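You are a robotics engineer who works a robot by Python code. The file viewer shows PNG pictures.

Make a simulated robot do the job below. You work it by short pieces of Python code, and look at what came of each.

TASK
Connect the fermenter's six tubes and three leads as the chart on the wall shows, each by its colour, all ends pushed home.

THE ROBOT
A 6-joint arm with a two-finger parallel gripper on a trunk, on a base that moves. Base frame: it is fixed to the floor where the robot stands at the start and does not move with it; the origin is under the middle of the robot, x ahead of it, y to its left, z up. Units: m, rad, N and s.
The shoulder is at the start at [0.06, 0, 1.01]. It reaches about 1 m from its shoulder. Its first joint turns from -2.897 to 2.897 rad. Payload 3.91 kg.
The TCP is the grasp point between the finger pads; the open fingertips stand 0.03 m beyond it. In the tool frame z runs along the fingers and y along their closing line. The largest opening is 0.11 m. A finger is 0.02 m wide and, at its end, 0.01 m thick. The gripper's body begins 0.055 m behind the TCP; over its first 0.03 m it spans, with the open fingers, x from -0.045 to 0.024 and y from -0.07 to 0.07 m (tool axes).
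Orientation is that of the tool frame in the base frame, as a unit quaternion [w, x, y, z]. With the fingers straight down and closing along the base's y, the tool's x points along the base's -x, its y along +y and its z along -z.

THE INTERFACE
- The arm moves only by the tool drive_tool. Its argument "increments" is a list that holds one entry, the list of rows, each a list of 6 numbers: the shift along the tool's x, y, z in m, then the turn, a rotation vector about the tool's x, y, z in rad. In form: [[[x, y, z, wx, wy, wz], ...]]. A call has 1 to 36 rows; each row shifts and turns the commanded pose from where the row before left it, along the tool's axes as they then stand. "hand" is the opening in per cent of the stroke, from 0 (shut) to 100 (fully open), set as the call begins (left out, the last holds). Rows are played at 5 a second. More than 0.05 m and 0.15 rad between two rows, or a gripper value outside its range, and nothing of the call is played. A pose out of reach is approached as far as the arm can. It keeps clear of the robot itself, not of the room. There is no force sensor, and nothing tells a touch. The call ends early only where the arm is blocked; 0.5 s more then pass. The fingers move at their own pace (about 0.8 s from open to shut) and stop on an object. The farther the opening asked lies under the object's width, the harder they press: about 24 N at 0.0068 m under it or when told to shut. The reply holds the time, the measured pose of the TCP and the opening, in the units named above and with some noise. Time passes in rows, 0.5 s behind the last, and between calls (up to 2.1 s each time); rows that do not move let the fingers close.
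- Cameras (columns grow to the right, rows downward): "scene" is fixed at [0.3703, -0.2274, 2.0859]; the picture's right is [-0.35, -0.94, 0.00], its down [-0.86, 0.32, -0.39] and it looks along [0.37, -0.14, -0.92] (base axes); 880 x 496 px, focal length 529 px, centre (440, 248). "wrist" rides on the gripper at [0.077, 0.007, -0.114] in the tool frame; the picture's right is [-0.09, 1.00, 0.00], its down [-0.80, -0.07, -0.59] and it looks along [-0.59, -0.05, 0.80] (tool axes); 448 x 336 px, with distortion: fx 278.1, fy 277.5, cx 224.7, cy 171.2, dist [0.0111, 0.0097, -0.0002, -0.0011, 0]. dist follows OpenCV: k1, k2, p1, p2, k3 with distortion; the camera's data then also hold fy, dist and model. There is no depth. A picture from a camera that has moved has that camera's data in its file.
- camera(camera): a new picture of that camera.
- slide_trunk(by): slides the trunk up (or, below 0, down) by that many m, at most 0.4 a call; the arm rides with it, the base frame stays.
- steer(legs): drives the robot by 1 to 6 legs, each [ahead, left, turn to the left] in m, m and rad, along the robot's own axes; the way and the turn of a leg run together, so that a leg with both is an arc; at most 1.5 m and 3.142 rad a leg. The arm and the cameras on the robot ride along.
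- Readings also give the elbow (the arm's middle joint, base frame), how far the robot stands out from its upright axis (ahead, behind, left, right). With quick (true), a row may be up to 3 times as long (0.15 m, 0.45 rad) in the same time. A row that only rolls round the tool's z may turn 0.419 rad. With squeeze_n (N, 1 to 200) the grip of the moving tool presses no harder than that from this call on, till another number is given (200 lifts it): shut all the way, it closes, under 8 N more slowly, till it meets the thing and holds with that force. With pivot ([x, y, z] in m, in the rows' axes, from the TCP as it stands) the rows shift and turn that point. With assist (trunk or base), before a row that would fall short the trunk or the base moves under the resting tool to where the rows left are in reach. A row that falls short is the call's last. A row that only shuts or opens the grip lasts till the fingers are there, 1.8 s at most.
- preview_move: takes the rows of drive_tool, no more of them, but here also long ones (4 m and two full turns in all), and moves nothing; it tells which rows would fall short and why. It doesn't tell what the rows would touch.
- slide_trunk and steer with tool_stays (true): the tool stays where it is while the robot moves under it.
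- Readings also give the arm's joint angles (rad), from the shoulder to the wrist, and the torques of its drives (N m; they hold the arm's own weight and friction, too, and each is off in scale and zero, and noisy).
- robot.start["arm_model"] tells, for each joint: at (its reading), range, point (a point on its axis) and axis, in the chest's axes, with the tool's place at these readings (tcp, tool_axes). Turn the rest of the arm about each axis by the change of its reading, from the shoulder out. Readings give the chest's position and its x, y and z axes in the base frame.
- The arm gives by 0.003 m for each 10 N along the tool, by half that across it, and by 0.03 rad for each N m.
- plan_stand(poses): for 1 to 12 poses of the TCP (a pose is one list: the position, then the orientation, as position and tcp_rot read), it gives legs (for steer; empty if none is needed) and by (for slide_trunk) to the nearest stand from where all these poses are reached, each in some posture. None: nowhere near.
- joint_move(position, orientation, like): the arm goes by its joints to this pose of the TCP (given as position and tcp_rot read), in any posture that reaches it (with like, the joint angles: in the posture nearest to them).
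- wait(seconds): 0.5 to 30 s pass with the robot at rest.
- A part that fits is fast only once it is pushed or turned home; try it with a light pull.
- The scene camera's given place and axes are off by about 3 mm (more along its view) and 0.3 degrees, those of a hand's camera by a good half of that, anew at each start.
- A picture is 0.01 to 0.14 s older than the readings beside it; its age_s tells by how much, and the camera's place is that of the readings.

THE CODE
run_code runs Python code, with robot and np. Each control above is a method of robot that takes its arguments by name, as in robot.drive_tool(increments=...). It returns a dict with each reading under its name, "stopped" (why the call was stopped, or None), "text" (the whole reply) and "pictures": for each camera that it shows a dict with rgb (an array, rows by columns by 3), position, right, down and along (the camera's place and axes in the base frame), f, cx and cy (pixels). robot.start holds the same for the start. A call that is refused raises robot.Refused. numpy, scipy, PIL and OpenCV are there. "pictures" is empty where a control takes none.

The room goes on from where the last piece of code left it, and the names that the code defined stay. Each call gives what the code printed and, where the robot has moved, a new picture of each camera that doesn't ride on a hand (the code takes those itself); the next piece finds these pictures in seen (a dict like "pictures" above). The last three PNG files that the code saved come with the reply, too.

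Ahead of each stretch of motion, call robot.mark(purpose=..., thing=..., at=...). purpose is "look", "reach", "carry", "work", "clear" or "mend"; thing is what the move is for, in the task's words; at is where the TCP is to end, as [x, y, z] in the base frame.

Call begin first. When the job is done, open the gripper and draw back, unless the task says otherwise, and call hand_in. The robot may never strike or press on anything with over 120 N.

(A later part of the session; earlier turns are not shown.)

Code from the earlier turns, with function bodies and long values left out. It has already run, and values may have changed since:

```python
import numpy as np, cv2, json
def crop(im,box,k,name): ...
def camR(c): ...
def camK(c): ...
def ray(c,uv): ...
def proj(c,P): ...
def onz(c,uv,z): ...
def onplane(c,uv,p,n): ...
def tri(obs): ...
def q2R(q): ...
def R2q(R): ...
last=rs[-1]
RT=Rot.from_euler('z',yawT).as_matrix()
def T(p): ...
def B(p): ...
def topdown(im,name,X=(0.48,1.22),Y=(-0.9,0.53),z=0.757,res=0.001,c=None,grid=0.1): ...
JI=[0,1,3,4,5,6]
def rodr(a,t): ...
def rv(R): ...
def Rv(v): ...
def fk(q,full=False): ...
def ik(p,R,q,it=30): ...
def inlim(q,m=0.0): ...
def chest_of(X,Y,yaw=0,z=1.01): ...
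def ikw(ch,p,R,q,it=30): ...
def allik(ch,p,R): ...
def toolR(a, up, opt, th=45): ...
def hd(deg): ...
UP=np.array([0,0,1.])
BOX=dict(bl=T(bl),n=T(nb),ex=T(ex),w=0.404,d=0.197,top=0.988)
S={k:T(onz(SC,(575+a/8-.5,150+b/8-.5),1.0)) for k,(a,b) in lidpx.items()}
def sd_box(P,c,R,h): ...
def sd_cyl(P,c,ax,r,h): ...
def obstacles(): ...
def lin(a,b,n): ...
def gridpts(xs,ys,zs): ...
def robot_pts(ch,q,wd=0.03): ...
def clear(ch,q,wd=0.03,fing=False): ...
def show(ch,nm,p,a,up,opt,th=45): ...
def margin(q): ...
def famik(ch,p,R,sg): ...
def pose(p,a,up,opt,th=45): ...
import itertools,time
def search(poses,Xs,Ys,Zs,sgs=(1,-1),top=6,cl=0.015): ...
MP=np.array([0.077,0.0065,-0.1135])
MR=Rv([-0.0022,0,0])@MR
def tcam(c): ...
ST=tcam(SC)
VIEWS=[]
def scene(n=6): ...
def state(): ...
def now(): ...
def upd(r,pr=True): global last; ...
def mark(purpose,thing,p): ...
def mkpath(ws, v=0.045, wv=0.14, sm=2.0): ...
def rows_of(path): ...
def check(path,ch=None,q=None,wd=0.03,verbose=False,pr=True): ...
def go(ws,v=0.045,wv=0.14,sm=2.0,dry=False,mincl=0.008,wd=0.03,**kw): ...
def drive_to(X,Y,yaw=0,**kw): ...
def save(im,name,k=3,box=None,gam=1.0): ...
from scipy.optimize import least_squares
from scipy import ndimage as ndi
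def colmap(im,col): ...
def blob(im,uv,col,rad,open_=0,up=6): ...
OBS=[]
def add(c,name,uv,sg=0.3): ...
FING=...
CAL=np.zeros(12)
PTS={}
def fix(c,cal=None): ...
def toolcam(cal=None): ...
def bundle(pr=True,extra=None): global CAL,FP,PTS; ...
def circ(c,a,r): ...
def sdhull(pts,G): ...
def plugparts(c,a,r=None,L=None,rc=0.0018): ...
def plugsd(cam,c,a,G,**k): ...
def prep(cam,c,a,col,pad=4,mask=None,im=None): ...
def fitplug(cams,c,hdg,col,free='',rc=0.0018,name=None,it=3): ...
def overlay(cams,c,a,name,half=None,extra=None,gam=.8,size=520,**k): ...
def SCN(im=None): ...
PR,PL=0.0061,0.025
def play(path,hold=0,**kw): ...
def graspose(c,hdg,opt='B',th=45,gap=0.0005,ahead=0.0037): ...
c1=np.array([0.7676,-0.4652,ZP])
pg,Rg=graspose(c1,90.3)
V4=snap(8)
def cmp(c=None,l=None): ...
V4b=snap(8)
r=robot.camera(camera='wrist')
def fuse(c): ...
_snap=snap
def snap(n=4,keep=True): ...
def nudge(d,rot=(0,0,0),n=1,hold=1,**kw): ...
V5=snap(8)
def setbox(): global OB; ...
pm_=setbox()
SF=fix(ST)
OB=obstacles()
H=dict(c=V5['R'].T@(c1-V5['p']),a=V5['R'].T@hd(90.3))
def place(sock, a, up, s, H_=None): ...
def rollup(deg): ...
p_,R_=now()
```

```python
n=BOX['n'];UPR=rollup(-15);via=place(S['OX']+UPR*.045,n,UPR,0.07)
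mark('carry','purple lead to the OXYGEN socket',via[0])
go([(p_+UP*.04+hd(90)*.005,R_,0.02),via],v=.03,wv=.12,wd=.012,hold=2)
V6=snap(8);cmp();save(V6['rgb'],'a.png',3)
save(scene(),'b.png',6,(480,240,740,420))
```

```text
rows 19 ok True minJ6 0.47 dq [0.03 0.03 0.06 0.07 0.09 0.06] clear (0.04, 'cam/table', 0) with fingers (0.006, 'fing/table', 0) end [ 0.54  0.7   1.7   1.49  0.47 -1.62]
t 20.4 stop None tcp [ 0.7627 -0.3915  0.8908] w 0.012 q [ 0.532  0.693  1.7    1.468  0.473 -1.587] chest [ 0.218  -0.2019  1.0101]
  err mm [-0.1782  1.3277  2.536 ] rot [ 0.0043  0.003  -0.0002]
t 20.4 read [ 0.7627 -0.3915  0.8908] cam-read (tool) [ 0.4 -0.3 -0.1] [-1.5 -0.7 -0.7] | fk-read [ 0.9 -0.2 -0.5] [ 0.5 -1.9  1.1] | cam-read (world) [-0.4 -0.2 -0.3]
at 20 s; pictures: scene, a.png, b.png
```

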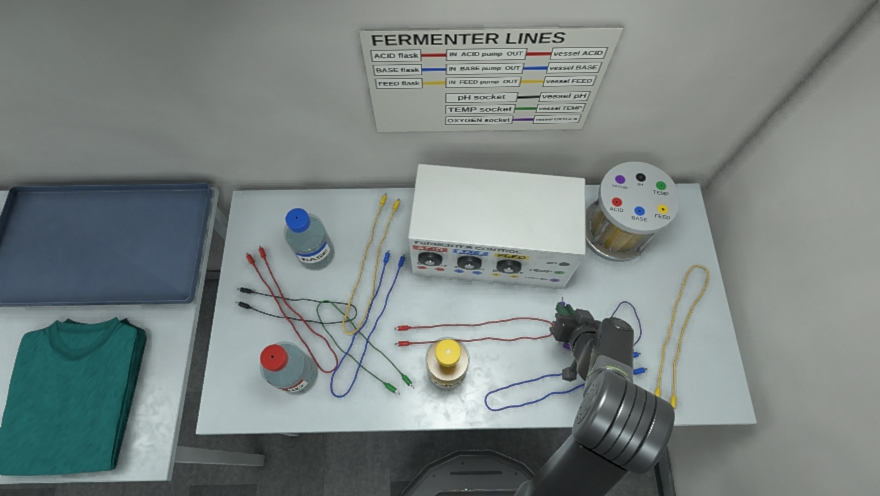

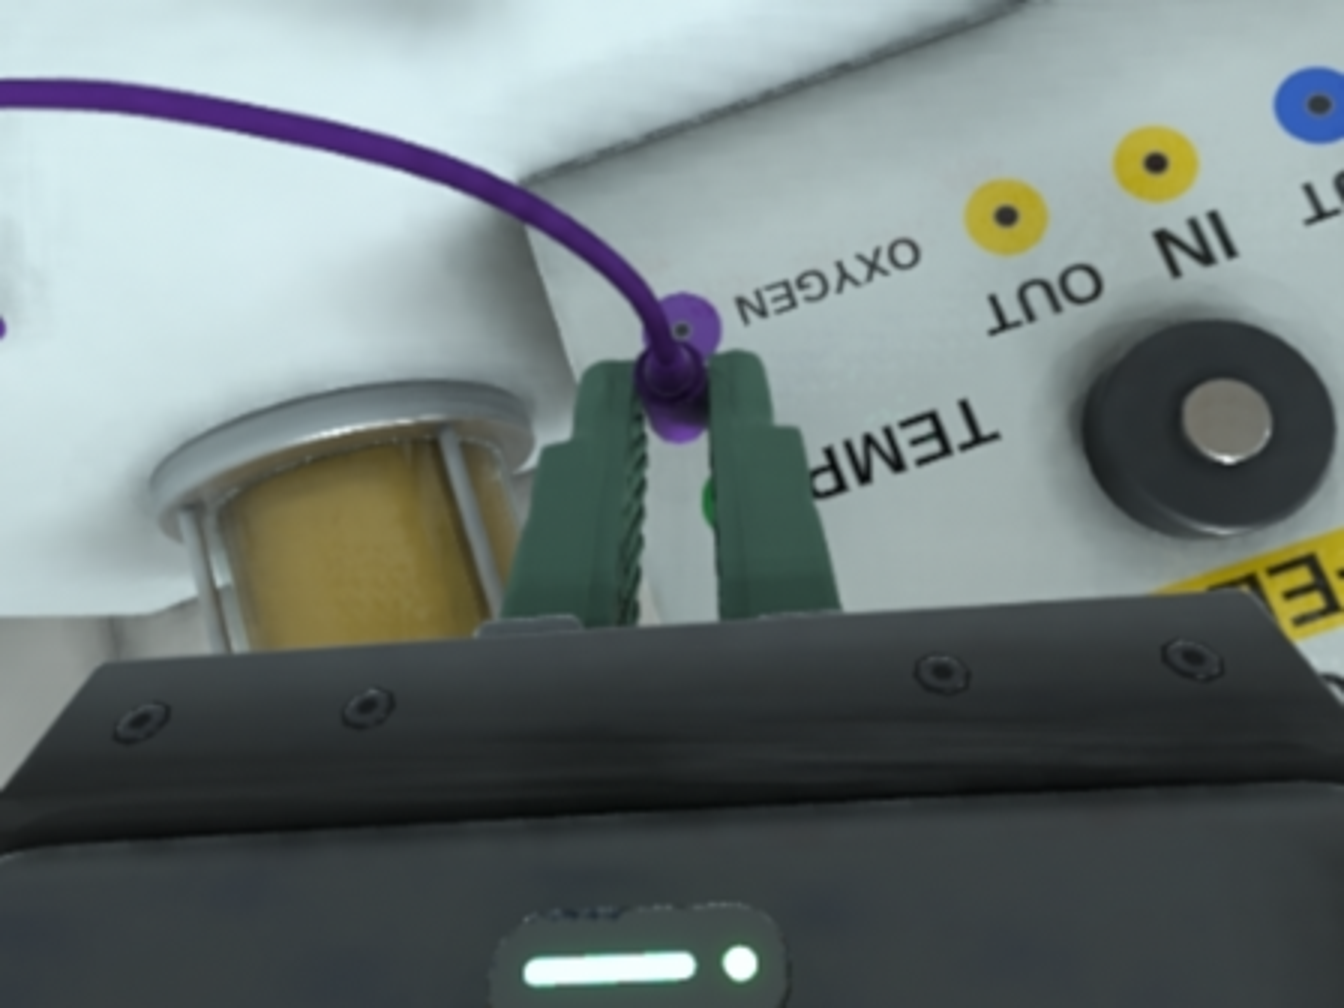

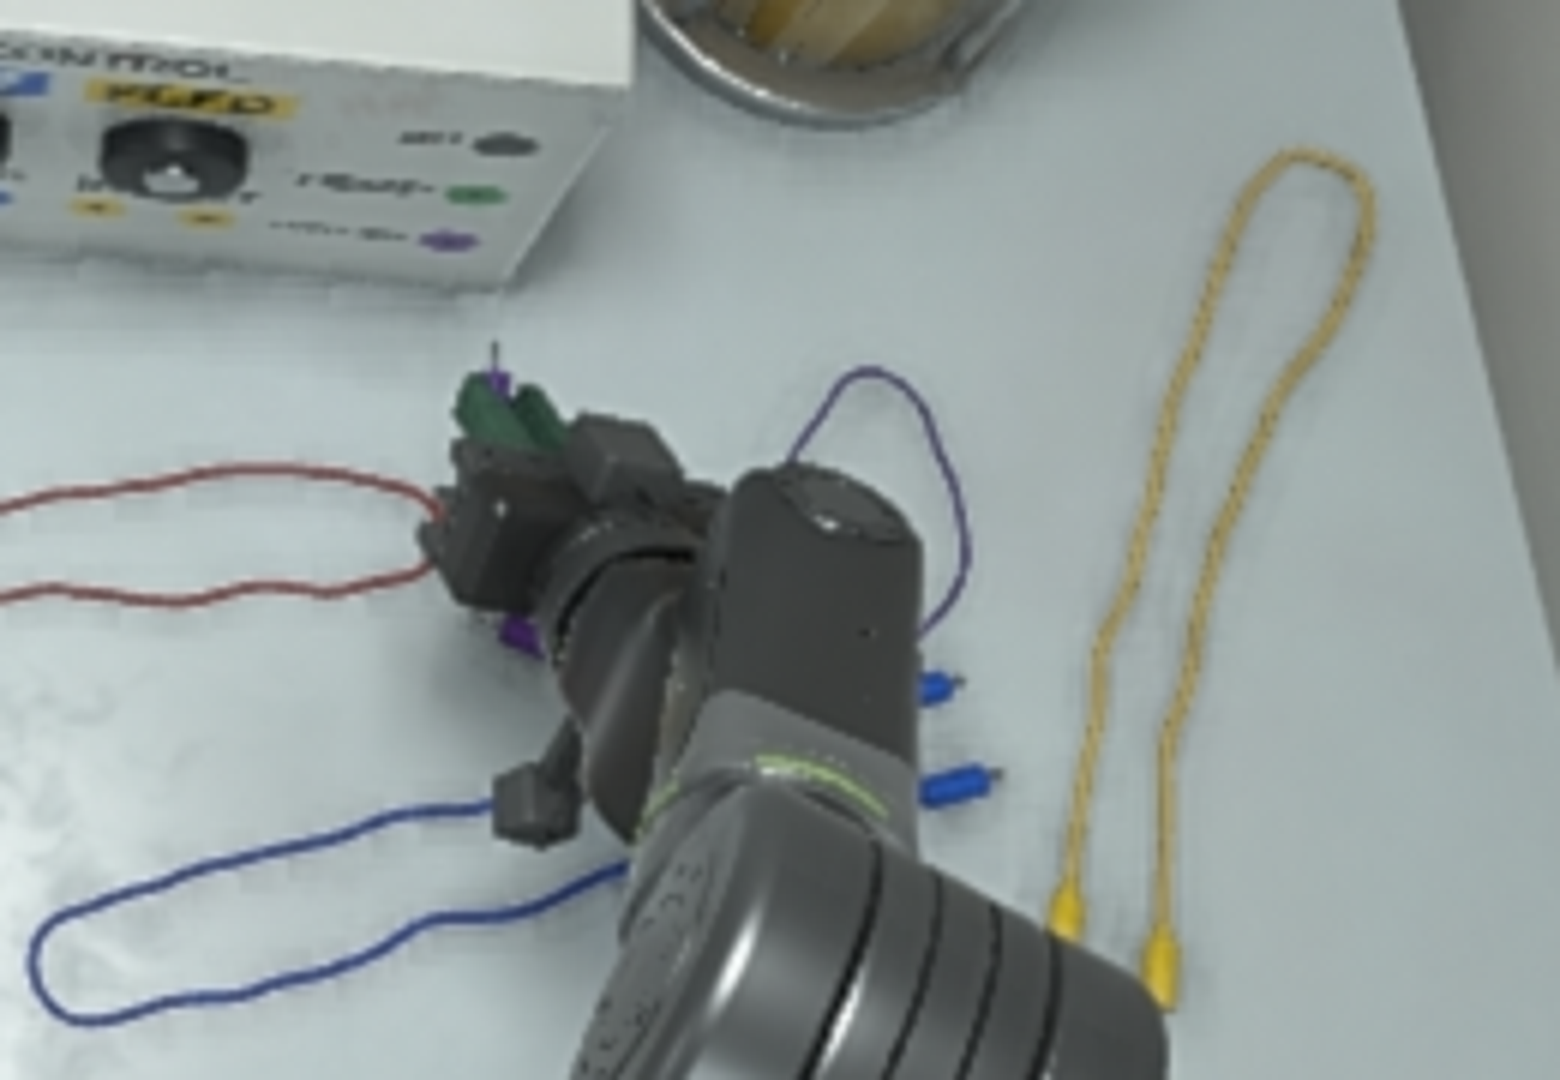

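```python
def TC(v):
    d=toolcam();d['rgb']=v['rgb'];return d
overlay([TC(V5),TC(V6)],H['c'],H['a'],'a.png',half=30,size=780,gam=.55)
```

```text
at 20 s; pictures: a.png
```

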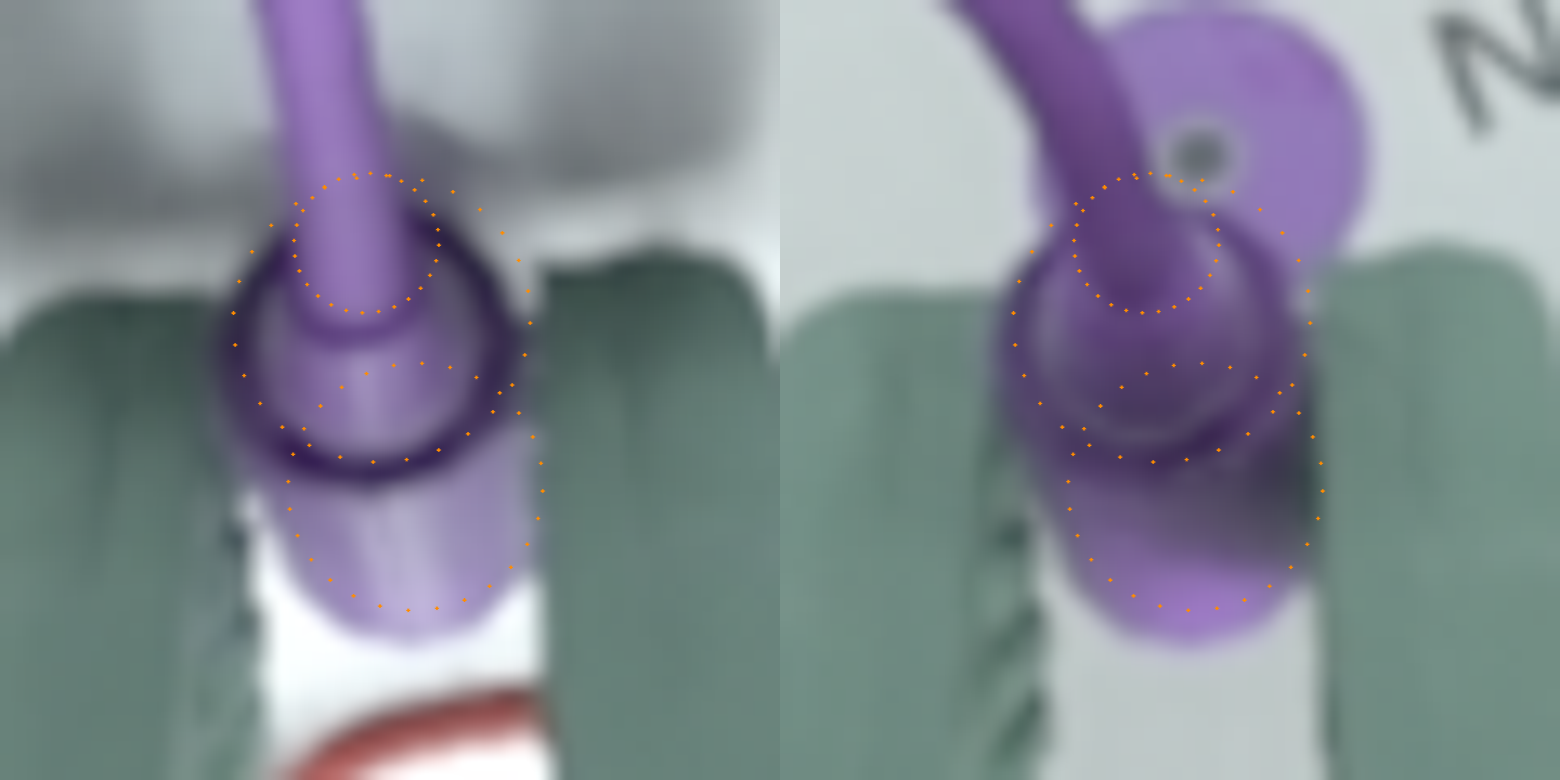

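```python
PR=0.0065;ZT=0.7592
def rimfit(cam,c,a,r,angs,rng=4,up=None):
    im=cam['rgb'].astype(np.float32);im=np.sqrt(im+5);gx=ndi.gaussian_filter(im,(.6,.6,0),order=(0,1,0));gy=ndi.gaussian_filter(im,(.6,.6,0),order=(1,0,0))
    e1=np.array([0,0,-1.]) if up is None else up;e1=e1-a*(e1@a);e1/=np.linalg.norm(e1);e2=np.cross(a,e1);t=np.radians(angs)
    P=proj(cam,c+r*(np.outer(np.cos(t),e1)+np.outer(np.sin(t),e2)));c0=proj(cam,c);N=P-c0;N/=np.linalg.norm(N,axis=1)[:,None]
    D=np.stack(np.meshgrid(np.arange(-rng,rng+.01,.1),np.arange(-rng,rng+.01,.1)),-1).reshape(-1,2);Q=(P[None]+D[:,None]).astype(np.float32)
    g=cv2.remap(gx,Q[...,0],Q[...,1],cv2.INTER_CUBIC)*N[None,:,0:1]+cv2.remap(gy,Q[...,0],Q[...,1],cv2.INTER_CUBIC)*N[None,:,1:2]
    sc=np.maximum(g.sum(2),0)+0.7*np.linalg.norm(g-g.mean(2,keepdims=True),axis=2)
    s=np.sqrt(sc).mean(1);return c0+D[s.argmax()]
def held(v,H0=None,name='a.png',rear=True,rng=4):
    h=H0 or H;cam=TC(v);a=h['a']/np.linalg.norm(h['a']);f=h['c']+a*PL/2;b=h['c']-a*PL/2
    uf=rimfit(cam,f,a,PR,np.arange(-70,71,5),rng);ub=rimfit(cam,b,a,PR,np.r_[np.arange(-40,41,5),np.arange(105,256,5)],rng)
    F=onplane(cam,uf,f,a);Bk=onplane(cam,ub,b,a) if rear else F-a*PL
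    u=np.array([0,0,-1.]);u=u-a*(u@a);u/=np.linalg.norm(u)
    print('front shift up %.2f y %.2f | rear up %.2f y %.2f mm'%((F-f)@u*1e3,F[1]*1e3,(Bk-b)@u*1e3,Bk[1]*1e3))
    a2=F-Bk;a2[1]=0;a2/=np.linalg.norm(a2);F[1]=(2*F[1]+Bk[1])/3
    h2=dict(c=F-a2*PL/2,a=a2);print('held',h2,'angle to z %.1f'%np.degrees(np.arctan2(a2[0],a2[2])))
    if name: overlay([cam],h2['c'],h2['a'],name,half=26,size=624,gam=.55)
    return h2
H5=held(V5,name='a.png');H6=held(V6,name='b.png')
def hole(v,uv,rad=5,dark=True):
    im=v['rgb'];u,w_=int(round(uv[0])),int(round(uv[1]));g=im[w_-rad:w_+rad+1,u-rad:u+rad+1].max(2);up=8
    g=cv2.resize(g,None,fx=up,fy=up,interpolation=cv2.INTER_CUBIC);yy,xx=np.mgrid[:g.shape[0],:g.shape[1]];cc=(np.array(uv)-[u-rad,w_-rad]+.5)*up-.5
    d=np.hypot(xx-cc[0],yy-cc[1]);gm=np.where(d<rad*up*.5,g,999);i=np.unravel_index(gm.argmin(),g.shape);hi=np.median(g[(d>rad*up*.75)&(d<rad*up)])
    L,_=ndi.label(g<(g[i]+hi)/2);cy,cx=ndi.center_of_mass(L==L[i]);return (np.array([cx,cy])+.5)/up-.5+[u-rad,w_-rad]
for k,uv in {'Yout':(1006,216),'Yin':(1156,162),'Bout':(1319,104)}.items():
    h_=hole(V6,np.array(uv)/3-.33,7);print(k,h_,proj(fix(V6),S[k]));add(V6,k,h_,.15)
h_=hole(V6,np.array((682,330))/3-.33,4);print(h_,proj(fix(V6),S['OX']));add(V6,'OX',h_,.25)
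FACE=['Rin','Rout','Bin','Bout','Yin','Yout','OX','TEMP','pH'];LID=['vOX','vpH','vTEMP','vR','vB','vY']
DV={}
def fixv(c,cal=None,dv=None):
    dv=DV.get(c.get('id')) if dv is None else dv
    if dv is not None and c.get('id')!='S':
        d=dict(c);R=Rv(dv[3:])@c['R'];d['R']=R;d['p']=c['p']+dv[:3];d['position']=d['p']+R@MP;d['right'],d['down'],d['along']=(R@MR).T;c=d
    return fix(c,cal)
def fproj(c,P):
    q=(P-c['position'])@np.stack([c['right'],c['down'],c['along']],1);K,d=camK(c);x=q[:,0]/q[:,2];y=q[:,1]/q[:,2];r2=x*x+y*y;f=1+d[0]*r2+d[1]*r2*r2
    return np.c_[K[0,0]*(x*f+2*d[2]*x*y+d[3]*(r2+2*x*x))+K[0,2],K[1,1]*(y*f+d[2]*(r2+2*y*y)+2*d[3]*x*y)+K[1,2]]
def bundle(pr=(),det=False):
    global CAL,PTS,FP,OB
    names=sorted({o[1] for o in OBS if sum(x[1]==o[1] for x in OBS)>1 or o[1] in FACE+LID})
    P0=np.array([PTS[n] if n in PTS else S[n] if n in S else tri([(o[0],o[2]) for o in OBS if o[1]==n])[0] for n in names]);ob=[o for o in OBS if o[1] in names]
    vs=list({id(o[0]):o[0] for o in ob}.values());nv=len(vs);ix={n:i for i,n in enumerate(names)}
    grp=[[o for o in ob if o[0] is c] for c in vs];gi=[[ix[o[1]] for o in g] for g in grp];gu=[np.array([o[2] for o in g]) for g in grp];gs=[np.array([o[3] for o in g])[:,None] for g in grp]
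    fi=[ix[k] for k in FACE];li=[ix[k] for k in LID];FU=np.array([f[3] for f in FING])
    def res(x,det=False):
        cal=x[:12];fp=x[12:15];dv=x[15:15+6*nv].reshape(-1,6);P=x[15+6*nv:].reshape(-1,3)
        r=[cal[:3]/.002,cal[3:6]/.0035,cal[6:9]/np.array([.003,.003,.005]),cal[9:]/.005,(fp-[.009,.029,0])/[.001,.001,.0005],(dv/[.0008,.0008,.0008,.0017,.0017,.0017]).ravel()];dd=[]
        for j,c in enumerate(vs):
            e=fproj(fixv(c,cal,dv[j]),P[gi[j]])-gu[j];r.append((e/gs[j]).ravel())
            if det: dd+=[(c['id'],o[1],np.round(x_,1).tolist()) for o,x_ in zip(grp[j],e) if np.abs(x_).max()>2.5*o[3]]
        r.append((fproj(toolcam(cal),np.array([[sx*fp[0],sy*(w_/2+fp[2]),fp[1]] for w_,sy,sx,_ in FING]))-FU).ravel()/.6)
        F=P[fi];e=F[0]-F[6];nn=np.array([e[1],-e[0],0])/np.hypot(e[0],e[1]);r+=[(F-F[0])@nn/.0001,(F[:6,2]-F[:6,2].mean())/.0001,(F[7:,:2]-F[6,:2]).ravel()/.0001,(P[li,2]-P[li,2].mean())/.0001,[(P[li,2].mean()-1.01)/.03]]
        return dd if det else np.concatenate(r)
    s=least_squares(res,np.r_[CAL,FP,np.concatenate([DV.get(c['id'],np.zeros(6)) for c in vs]),P0.ravel()],x_scale=.002,loss='soft_l1',f_scale=3,max_nfev=25)
    CAL=s.x[:12];FP=s.x[12:15];PTS=dict(zip(names,s.x[15+6*nv:].reshape(-1,3)));sd=np.sqrt(np.diag(np.linalg.inv(s.jac.T@s.jac)))
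    for j,c in enumerate(vs):
        if c['id']!='S': DV[c['id']]=s.x[15+6*j:21+6*j]
    for k in S:
        if k in PTS: S[k]=PTS[k].copy()
    setbox();OB=obstacles()
    print('cal',(CAL*1000).round(1),'cost %.1f'%s.cost,'box yaw %.2f'%np.degrees(np.arctan2(BOX['n'][1],BOX['n'][0])),'outliers',res(s.x,True),'last dv',(DV[vs[-1]['id']]*1000).round(1))
    for n in pr: print(n,PTS[n],(sd[15+6*nv+3*ix[n]:18+6*nv+3*ix[n]]*1000).round(1))
add(V4b,'p1',(proj(fix(V4b),c1)+np.array([0.2,3.1])),.5) if False else None
t0=time.time();bundle(FACE+['p1','r1','g1','fY']);print(time.time()-t0)
```

```text
front shift up 1.18 y -0.08 | rear up 1.11 y -0.19 mm
held {'c': array([ 0.0014, -0.0001,  0.0293]), 'a': array([-0.7093,  0.    ,  0.7049])} angle to z -45.2
front shift up 1.25 y -0.08 | rear up 1.22 y -0.20 mm
held {'c': array([ 0.0014, -0.0001,  0.0293]), 'a': array([-0.708 ,  0.    ,  0.7062])} angle to z -45.1
Yout [334.9877  71.6084] [333.4604  68.5149]
Yin [384.8242  53.9425] [383.4991  51.5636]
Bout [439.3388  34.3818] [437.3127  32.1112]
[226.7125 109.6834] [225.1965 106.4481]
cal [ 0.8 -1.  -0.5 -1.4 -2.3 -0.2 -0.5  0.5 -0.8 -3.2  1.2  2.1] cost 12.0 box yaw -6.98 outliers [] last dv [ 0.2  0.2 -0.6  0.2  0.2 -0.4]
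Rin [ 0.9081 -0.0526  0.8252] [1. 1. 1.]
Rout [ 0.9025 -0.0983  0.8251] [1.  0.9 1. ]
Bin [ 0.8965 -0.1468  0.8251] [0.9 0.9 1. ]
Bout [ 0.8909 -0.1923  0.8251] [0.9 0.9 1. ]
Yin [ 0.885  -0.2409  0.8252] [0.9 0.8 1. ]
Yout [ 0.8794 -0.2865  0.8252] [0.9 0.7 1. ]
OX [ 0.867  -0.3877  0.8253] [0.9 0.8 1. ]
TEMP [ 0.867  -0.3877  0.8796] [0.9 0.8 2.1]
pH [ 0.867  -0.3877  0.9353] [0.9 0.8 2. ]
p1 [ 0.7685 -0.4658  0.7677] [0.7 0.8 1. ]
r1 [ 0.7662 -0.0026  0.7667] [1.3 1.1 2.3]
g1 [ 0.6368 -0.0108  0.7667] [1.2 0.9 2.3]
fY [ 0.6584 -0.1102  0.9824] [2.1 0.8 6.3]
3.580242156982422
at 20 s; pictures: a.png, b.png
```

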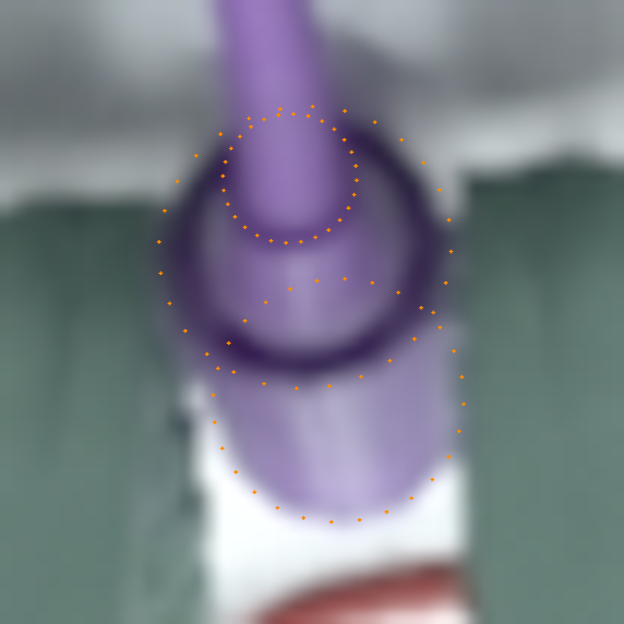

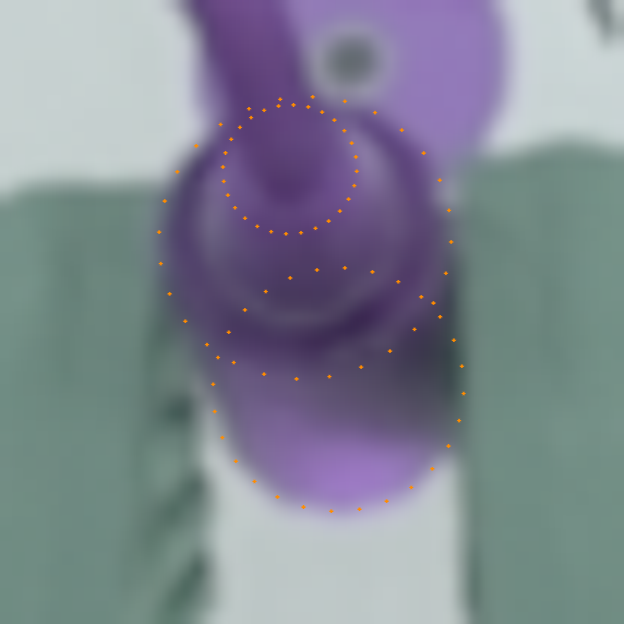

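```python
ZP=0.7672;ZT=ZP-0.0065
def go(ws,v=0.045,wv=0.14,sm=2.0,dry=False,mincl=0.008,wd=0.03,start=None,**kw):
    path=mkpath([start or now()]+list(ws),v,wv,sm);ok,qs,cl=check(path,wd=wd)
    if dry: return path
    assert ok and cl>=mincl,'path not clear'
    r=play(path,**kw);p,R=now();print('  err mm',((p-ws[-1][0])*1000).round(1),'mrad',(rv(R@ws[-1][1].T)*1000).round(1));return r
def vp(v): d=fixv(v);return d['p'],d['R']
H=held(V6,H6,name=None)
n=BOX['n'];UPR=rollup(-15);so=place(S['OX'],n,UPR,0.034)
mark('carry','purple lead to the OXYGEN socket',so[0])
go([so],v=.02,wd=.012,hold=2,start=vp(V6))
V7=snap(8);cmp()
def sockov(v,sock,a,r=0.0125):
    d=fixv(v);return [(circ(sock,a,rr)-d['p'])@d['R'] for rr in (r,0.0025)]
overlay([TC(V7)],H['c'],H['a'],'b.png',half=45,size=900,gam=.6,extra=sockov(V7,S['OX'],n));save(V7['rgb'],'a.png',3)
```

```text
front shift up 0.13 y -0.07 | rear up 0.06 y -0.13 mm
held {'c': array([ 0.0013, -0.0001,  0.0292]), 'a': array([-0.7102,  0.    ,  0.704 ])} angle to z -45.3
rows 5 ok True minJ6 0.44 dq [0.01 0.05 0.03 0.04 0.01 0.04] clear (0.068, 'body/pumpY', 4) with fingers (0.039, 'fing/box', 4) end [ 0.49  0.83  1.61  1.6   0.44 -1.7 ]
t 22.1 stop None tcp [ 0.8017 -0.3856  0.8459] w 0.012 q [ 0.49   0.831  1.614  1.6    0.438 -1.705] chest [ 0.2182 -0.2019  1.0101]
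  err mm [ 0.2  0.5 -0.9] mrad [-5.2  2.2  0.8]
t 22.1 read [ 0.8017 -0.3856  0.8459] cam-read (tool) [ 1.2  0.7 -0.1] [-1.3  1.  -1.3] | fk-read [ 0.1  0.9 -0.3] [ 0.8 -0.6  0.1] | cam-read (world) [-0.9  0.9 -0.6]
at 22 s; pictures: scene, b.png, a.png
```

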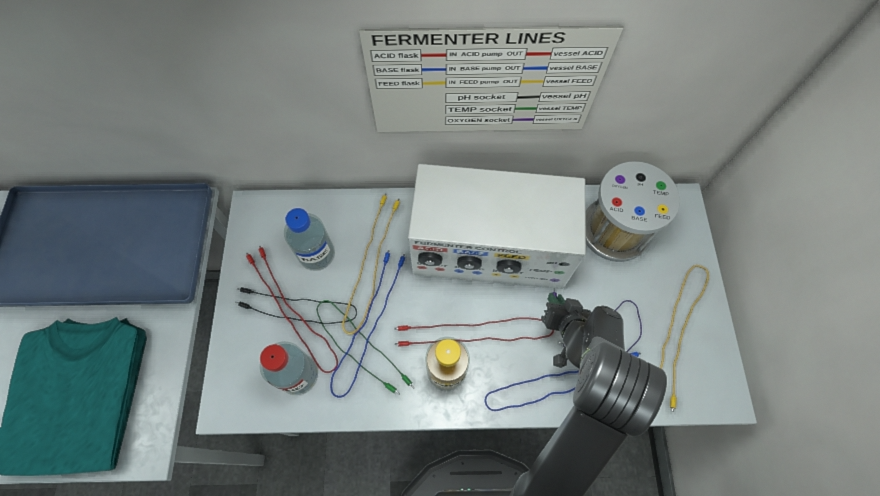

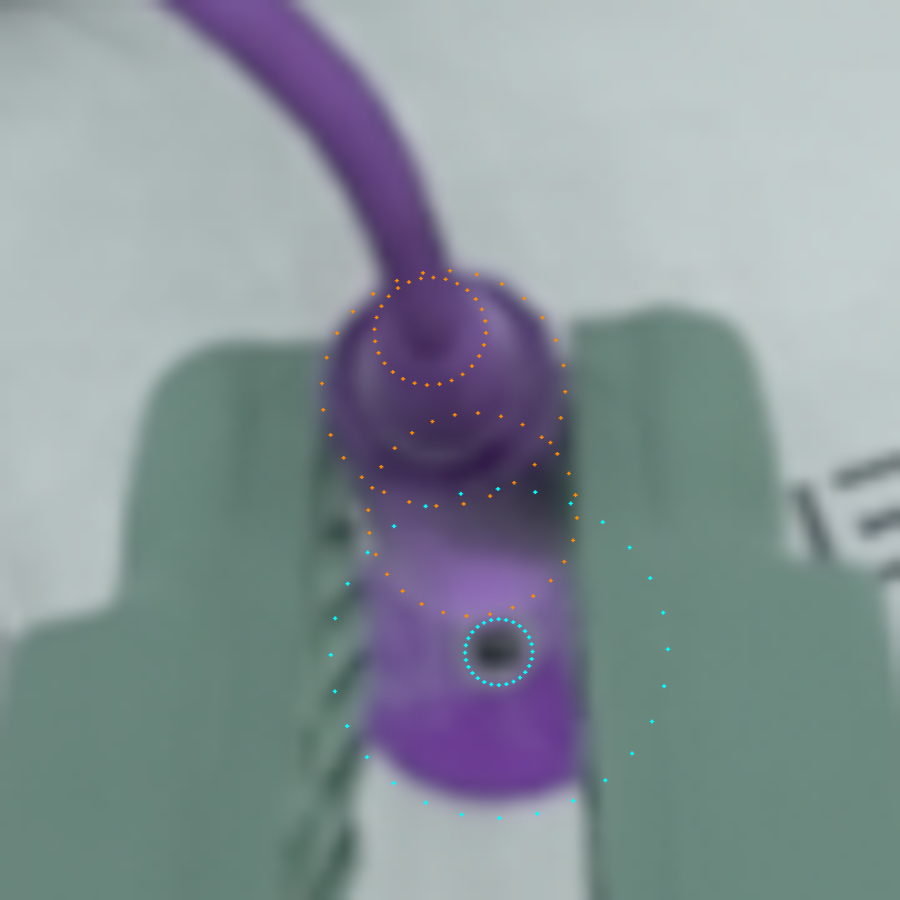

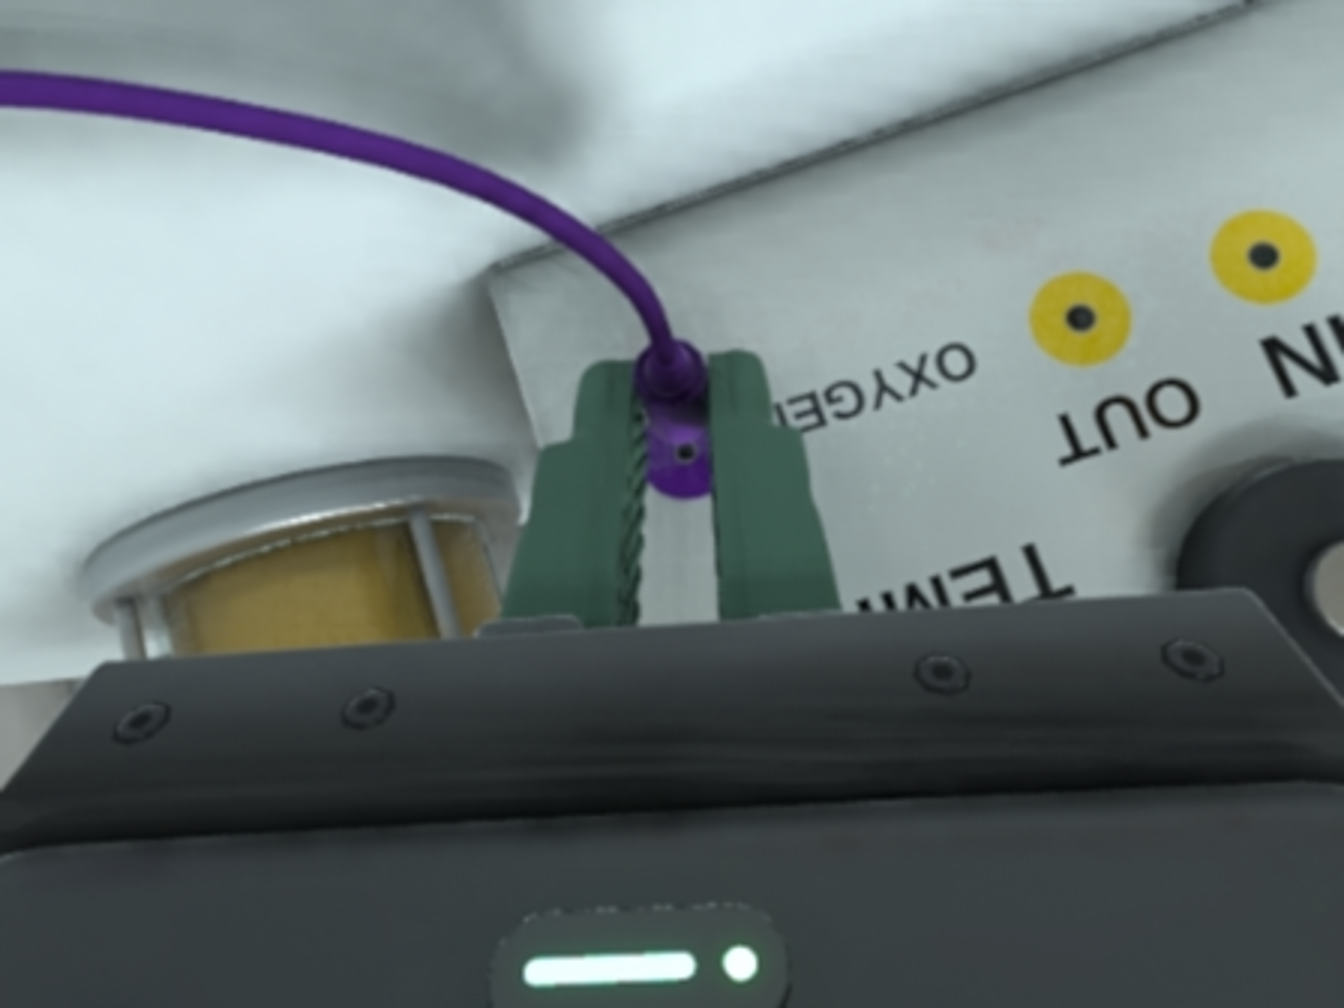

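```python
def locate(v,obs,pr=True):
    P=np.array([S[k] if isinstance(k,str) else k for k,_ in obs]);U=np.array([u for _,u in obs])
    s=least_squares(lambda x:np.r_[((fproj(fixv(v,None,x),P)-U)/.2).ravel(),x/[.0009,.0009,.0009,.002,.002,.002]],np.zeros(6),x_scale=.001)
    DV[v['id']]=s.x
    if pr: print('locate',(s.x*1000).round(1),'res',(s.fun[:-6]*.2).round(2))
def holes(v,keys,rad=None):
    o=[]
    for k in keys:
        uv=proj(fixv(v),S[k]);o.append((k,hole(v,uv,rad or (8 if k[0] in 'RBYf' or k in('vR','vB','vY') else 4))))
    return o
def offset(v,sock,a,up,H_=None):
    h=H_ or H;p,R=vp(v);f=p+R@(h['c']+h['a']*PL/2);ah=R@h['a'];tip=f+ah*0.012;up=up-a*(up@a);up=up/np.linalg.norm(up);sd=np.cross(up,a)
    print('gap %.1f mm | pin tip off: up %.2f left %.2f mm | tilt up %.1f left %.1f deg'%((sock-f)@a*1e3,(tip-sock)@up*1e3,(tip-sock)@sd*1e3,np.degrees(ah@up),np.degrees(ah@sd)))
    return (sock-f)@a,(tip-sock)-a*((tip-sock)@a)
ob=holes(V7,['OX','Yout','Yin'])
for k,u in ob: add(V7,k,u,.18)
bundle(['OX']);H=held(V6,H,name=None);n=BOX['n']
gap,off=offset(V7,S['OX'],n,UPR)
mark('work','purple lead into the OXYGEN socket',place(S['OX'],n,UPR,0)[0])
nudge(n*(gap-0.017)-off,n=3,hold=2)
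V8=snap(8);locate(V8,holes(V8,['Yout','Yin']));gap,off=offset(V8,S['OX'],n,UPR)
overlay([TC(V8)],H['c'],H['a'],'b.png',half=45,size=900,gam=.6,extra=sockov(V8,S['OX'],n,.011));print(last['joint torques'])
```

```text
cal [ 0.8 -1.  -0.4 -1.2 -2.3 -0.2 -0.5  0.5 -0.9 -3.2  1.2  2.1] cost 12.2 box yaw -6.99 outliers [] last dv [ 0.1  0.1  0.2  0.4 -0.1 -0.1]
OX [ 0.867  -0.3878  0.8252] [0.9 0.6 0.8]
front shift up 0.00 y -0.03 | rear up -0.00 y -0.14 mm
held {'c': array([ 0.0013, -0.0001,  0.0292]), 'a': array([-0.7105,  0.    ,  0.7037])} angle to z -45.3
gap 33.9 mm | pin tip off: up -0.86 left 0.41 mm | tilt up -0.1 left 0.0 deg
t 23.3 stop None tcp [ 0.8172 -0.3872  0.8447] w 0.012 q [ 0.471  0.845  1.569  1.55   0.426 -1.634] chest [ 0.2183 -0.2019  1.0101]
locate [-0.1  0.3  0.7  0.3 -0.2  0.3] res [-0.    0.03  0.02 -0.01]
gap 18.4 mm | pin tip off: up -0.14 left -0.33 mm | tilt up -0.0 left -0.1 deg
[0.15, -20.17, 0.24, -4.39, 0.29, 0.3, -0.04]
at 23 s; pictures: scene, b.png
```

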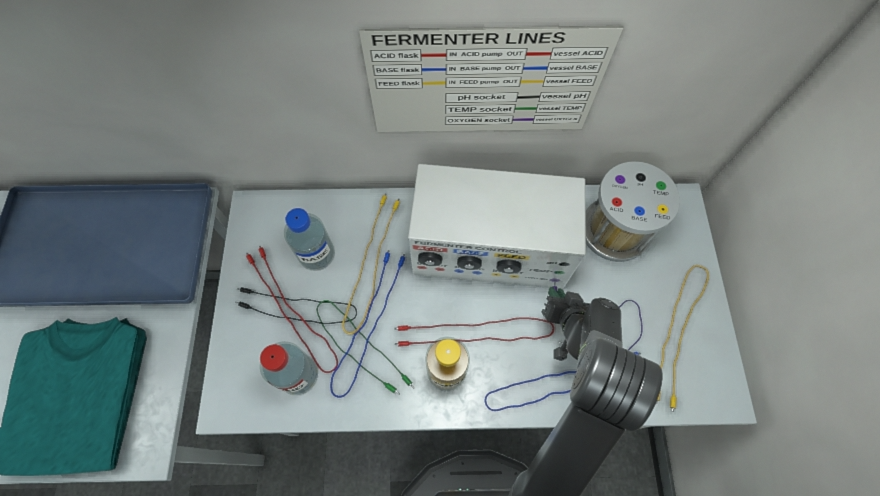

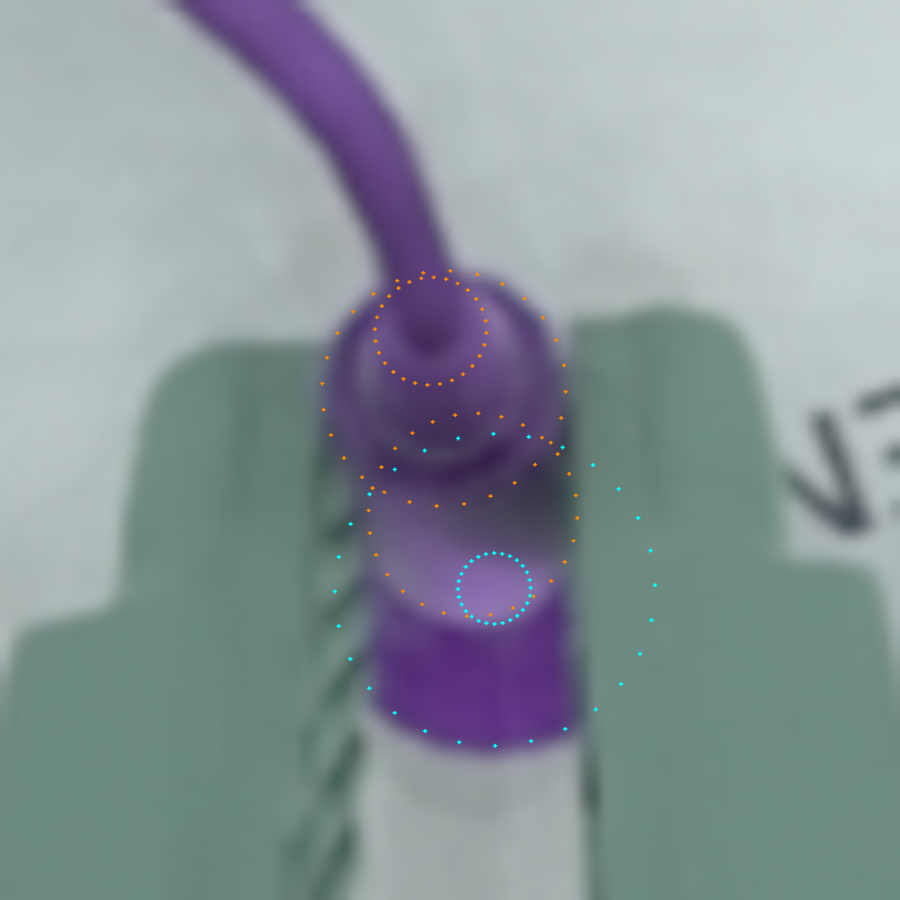

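```python
def force(t0,t1):
    ch,q=state();J=fk(q,True)[2];dt=np.array(t1)[JI]-np.array(t0)[JI]
    Jp=J[:3].T;W=1/np.array([.3,.6,.4,.15,.15,.08]);F=np.linalg.lstsq(Jp*W[:,None],dt*W,rcond=None)[0];return ch[1]@F
tq0=last['joint torques']
nudge(n*0.012-off,n=4,hold=1)
V9=snap(8);locate(V9,holes(V9,['Yout','Yin']));gap,off=offset(V9,S['OX'],n,UPR);print(last['joint torques'],force(tq0,last['joint torques']))
overlay([TC(V8),TC(V9)],H['c'],H['a'],'b.png',half=35,size=700,gam=.6,extra=sockov(V9,S['OX'],n,.011))
```

```text
t 24.3 stop None tcp [ 0.8288 -0.3891  0.8458] w 0.012 q [ 0.454  0.855  1.534  1.491  0.414 -1.557] chest [ 0.2182 -0.2018  1.0101]
locate [-3.7 -1.8  0.8  4.5 -0.3  4.1] res [-0.83 -0.29  0.74  0.32]
gap 10.5 mm | pin tip off: up 1.19 left -2.10 mm | tilt up -0.4 left 0.2 deg
[-0.28, -22.0, 0.26, -7.09, 0.9, 0.33, -0.14] [ 4.9366 -0.8084  1.8585]
at 24 s; pictures: scene, b.png
```

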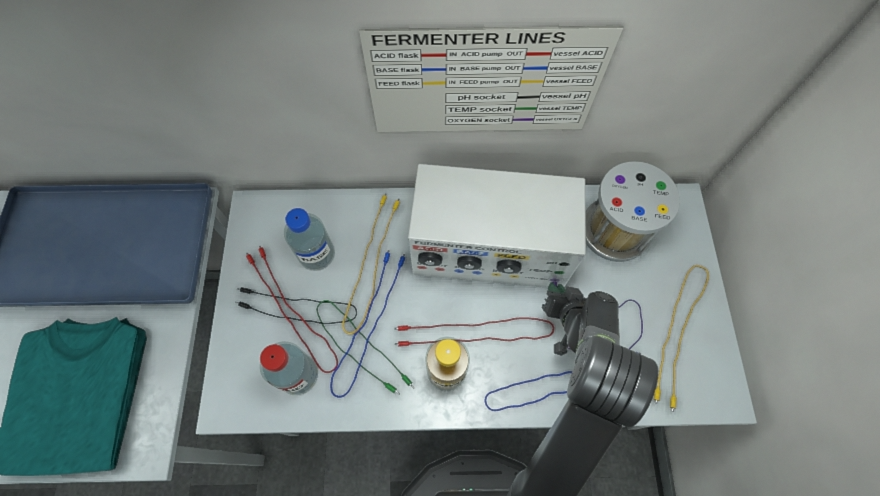

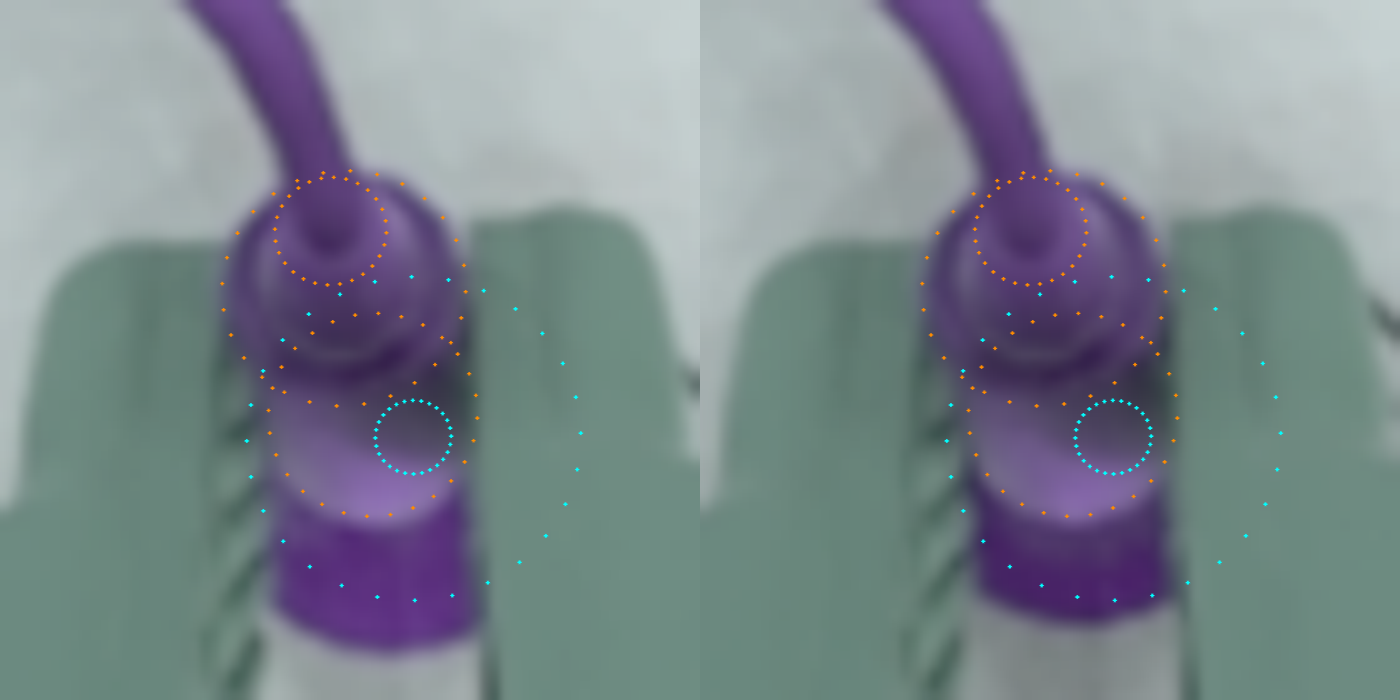

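```python
DV.pop(V9['id']);locate(V9,holes(V9,['Yout']));gap,off=offset(V9,S['OX'],n,UPR)
nudge(n*(gap+0.003),n=3,hold=1)
V10=snap(8);locate(V10,holes(V10,['Yout']));gap,off=offset(V10,S['OX'],n,UPR);print(last['joint torques'],force(tq0,last['joint torques']))
overlay([TC(V9),TC(V10)],H['c'],H['a'],'b.png',half=35,size=700,gam=.6,extra=sockov(V10,S['OX'],n,.011))
save(scene(),'a.png',16,(525,260,590,320))
```

```text
locate [-0.   0.  -0.1 -0.1  0.   0. ] res [-0. -0.]
gap 7.0 mm | pin tip off: up -0.24 left -0.44 mm | tilt up -0.4 left -0.1 deg
t 25.2 stop None tcp [ 0.8357 -0.39    0.8461] w 0.012 q [ 0.442  0.86   1.51   1.435  0.41  -1.491] chest [ 0.2178 -0.2016  1.01  ]
locate [-0.3  0.6  0.1  0.1  0.   0.3] res [ 0.02 -0.  ]
gap 0.0 mm | pin tip off: up -0.53 left -0.17 mm | tilt up -0.9 left -0.0 deg
[0.14, -24.66, 0.25, -12.67, 1.39, -0.41, -0.04] [14.6071 -4.9763  3.2857]
at 25 s; pictures: scene, b.png, a.png
```

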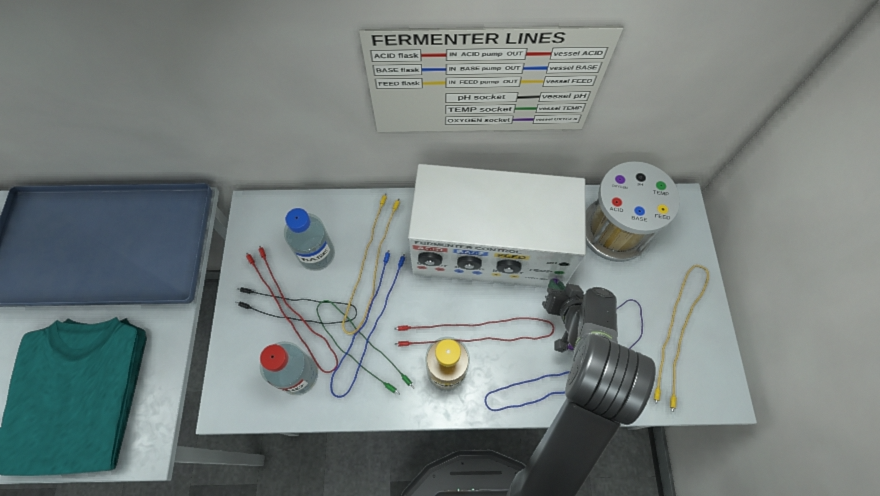

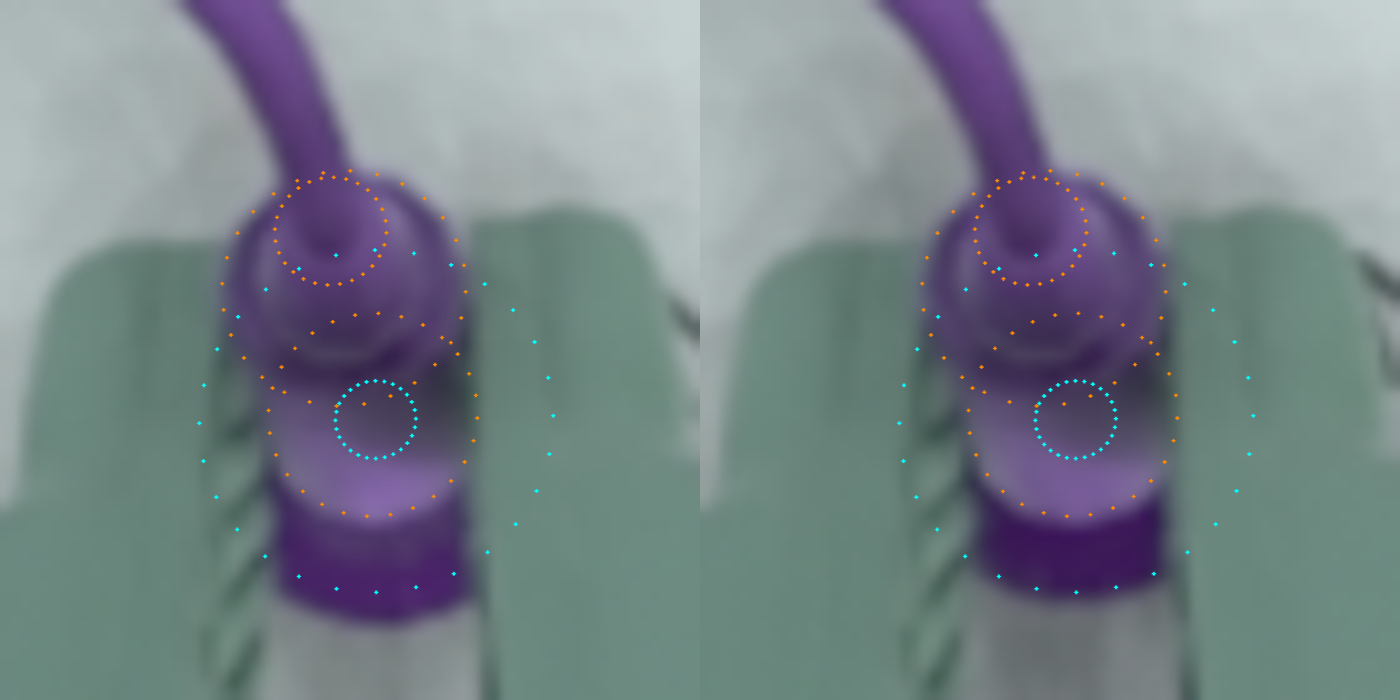

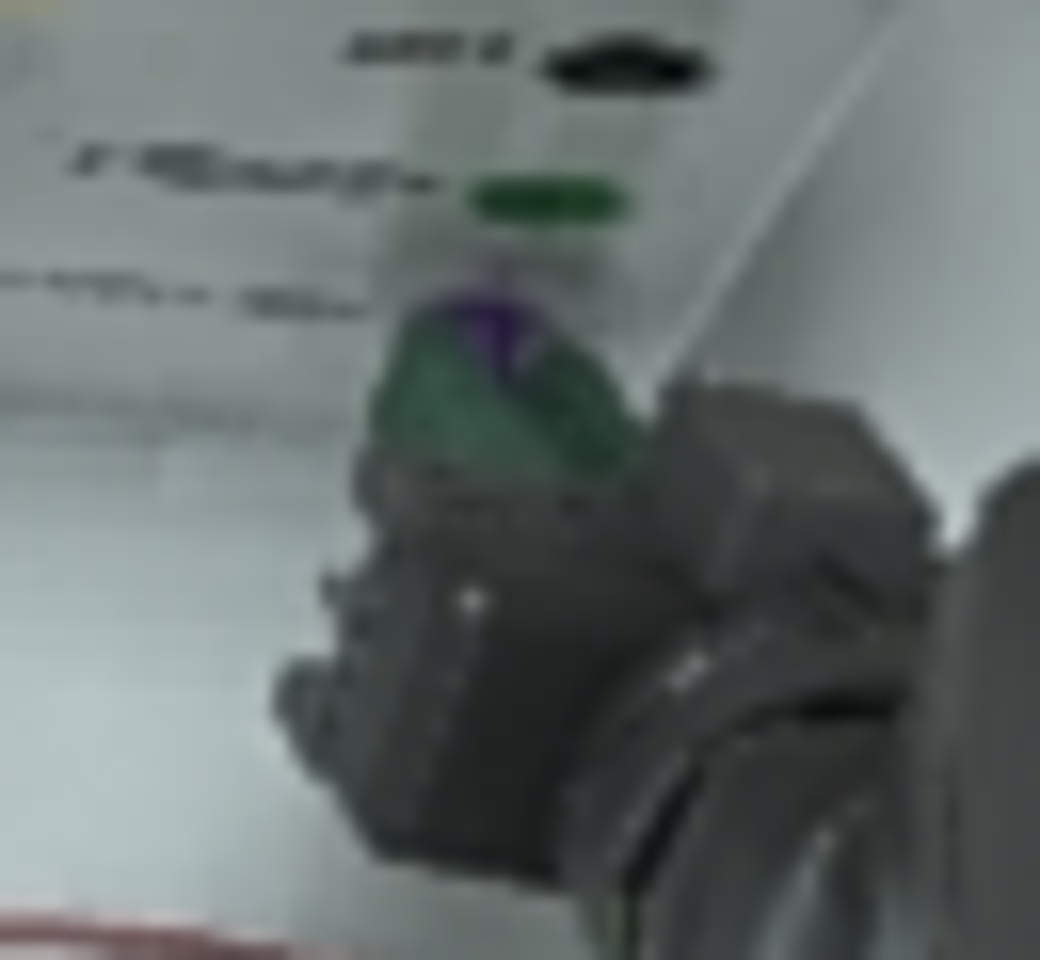

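```python
def probe(keys,sock,a,up,tq):
    v=snap(6);locate(v,holes(v,keys),False);g=offset(v,sock,a,up);F=force(tq,last['joint torques']);print('   force',F.round(1),'along %.1f'%(F@a));return v,g[0]
nudge(n*0.0015,n=1,hold=1);Va,_=probe(['Yout'],S['OX'],n,UPR,tq0)
nudge(-n*0.0065,n=2,hold=1);Vb,_=probe(['Yout'],S['OX'],n,UPR,tq0)
overlay([TC(Va),TC(Vb)],H['c'],H['a'],'b.png',half=35,size=700,gam=.6,extra=sockov(V10,S['OX'],n,.011))
```

```text
t 25.7 stop None tcp [ 0.8357 -0.39    0.8461] w 0.012 q [ 0.442  0.862  1.51   1.429  0.41  -1.485] chest [ 0.2175 -0.2015  1.0101]
gap 0.0 mm | pin tip off: up -0.50 left -0.16 mm | tilt up -0.9 left -0.0 deg
   force [14.5 -4.8  3.9] along 15.0
t 26.4 stop None tcp [ 0.8355 -0.3901  0.8457] w 0.0119 q [ 0.45   0.86   1.518  1.473  0.417 -1.536] chest [ 0.218  -0.2013  1.0096]
gap -0.3 mm | pin tip off: up -0.49 left -0.08 mm | tilt up -0.3 left 0.2 deg
   force [-1.7 -3.6  3.7] along -1.2
at 26 s; pictures: scene, b.png
```

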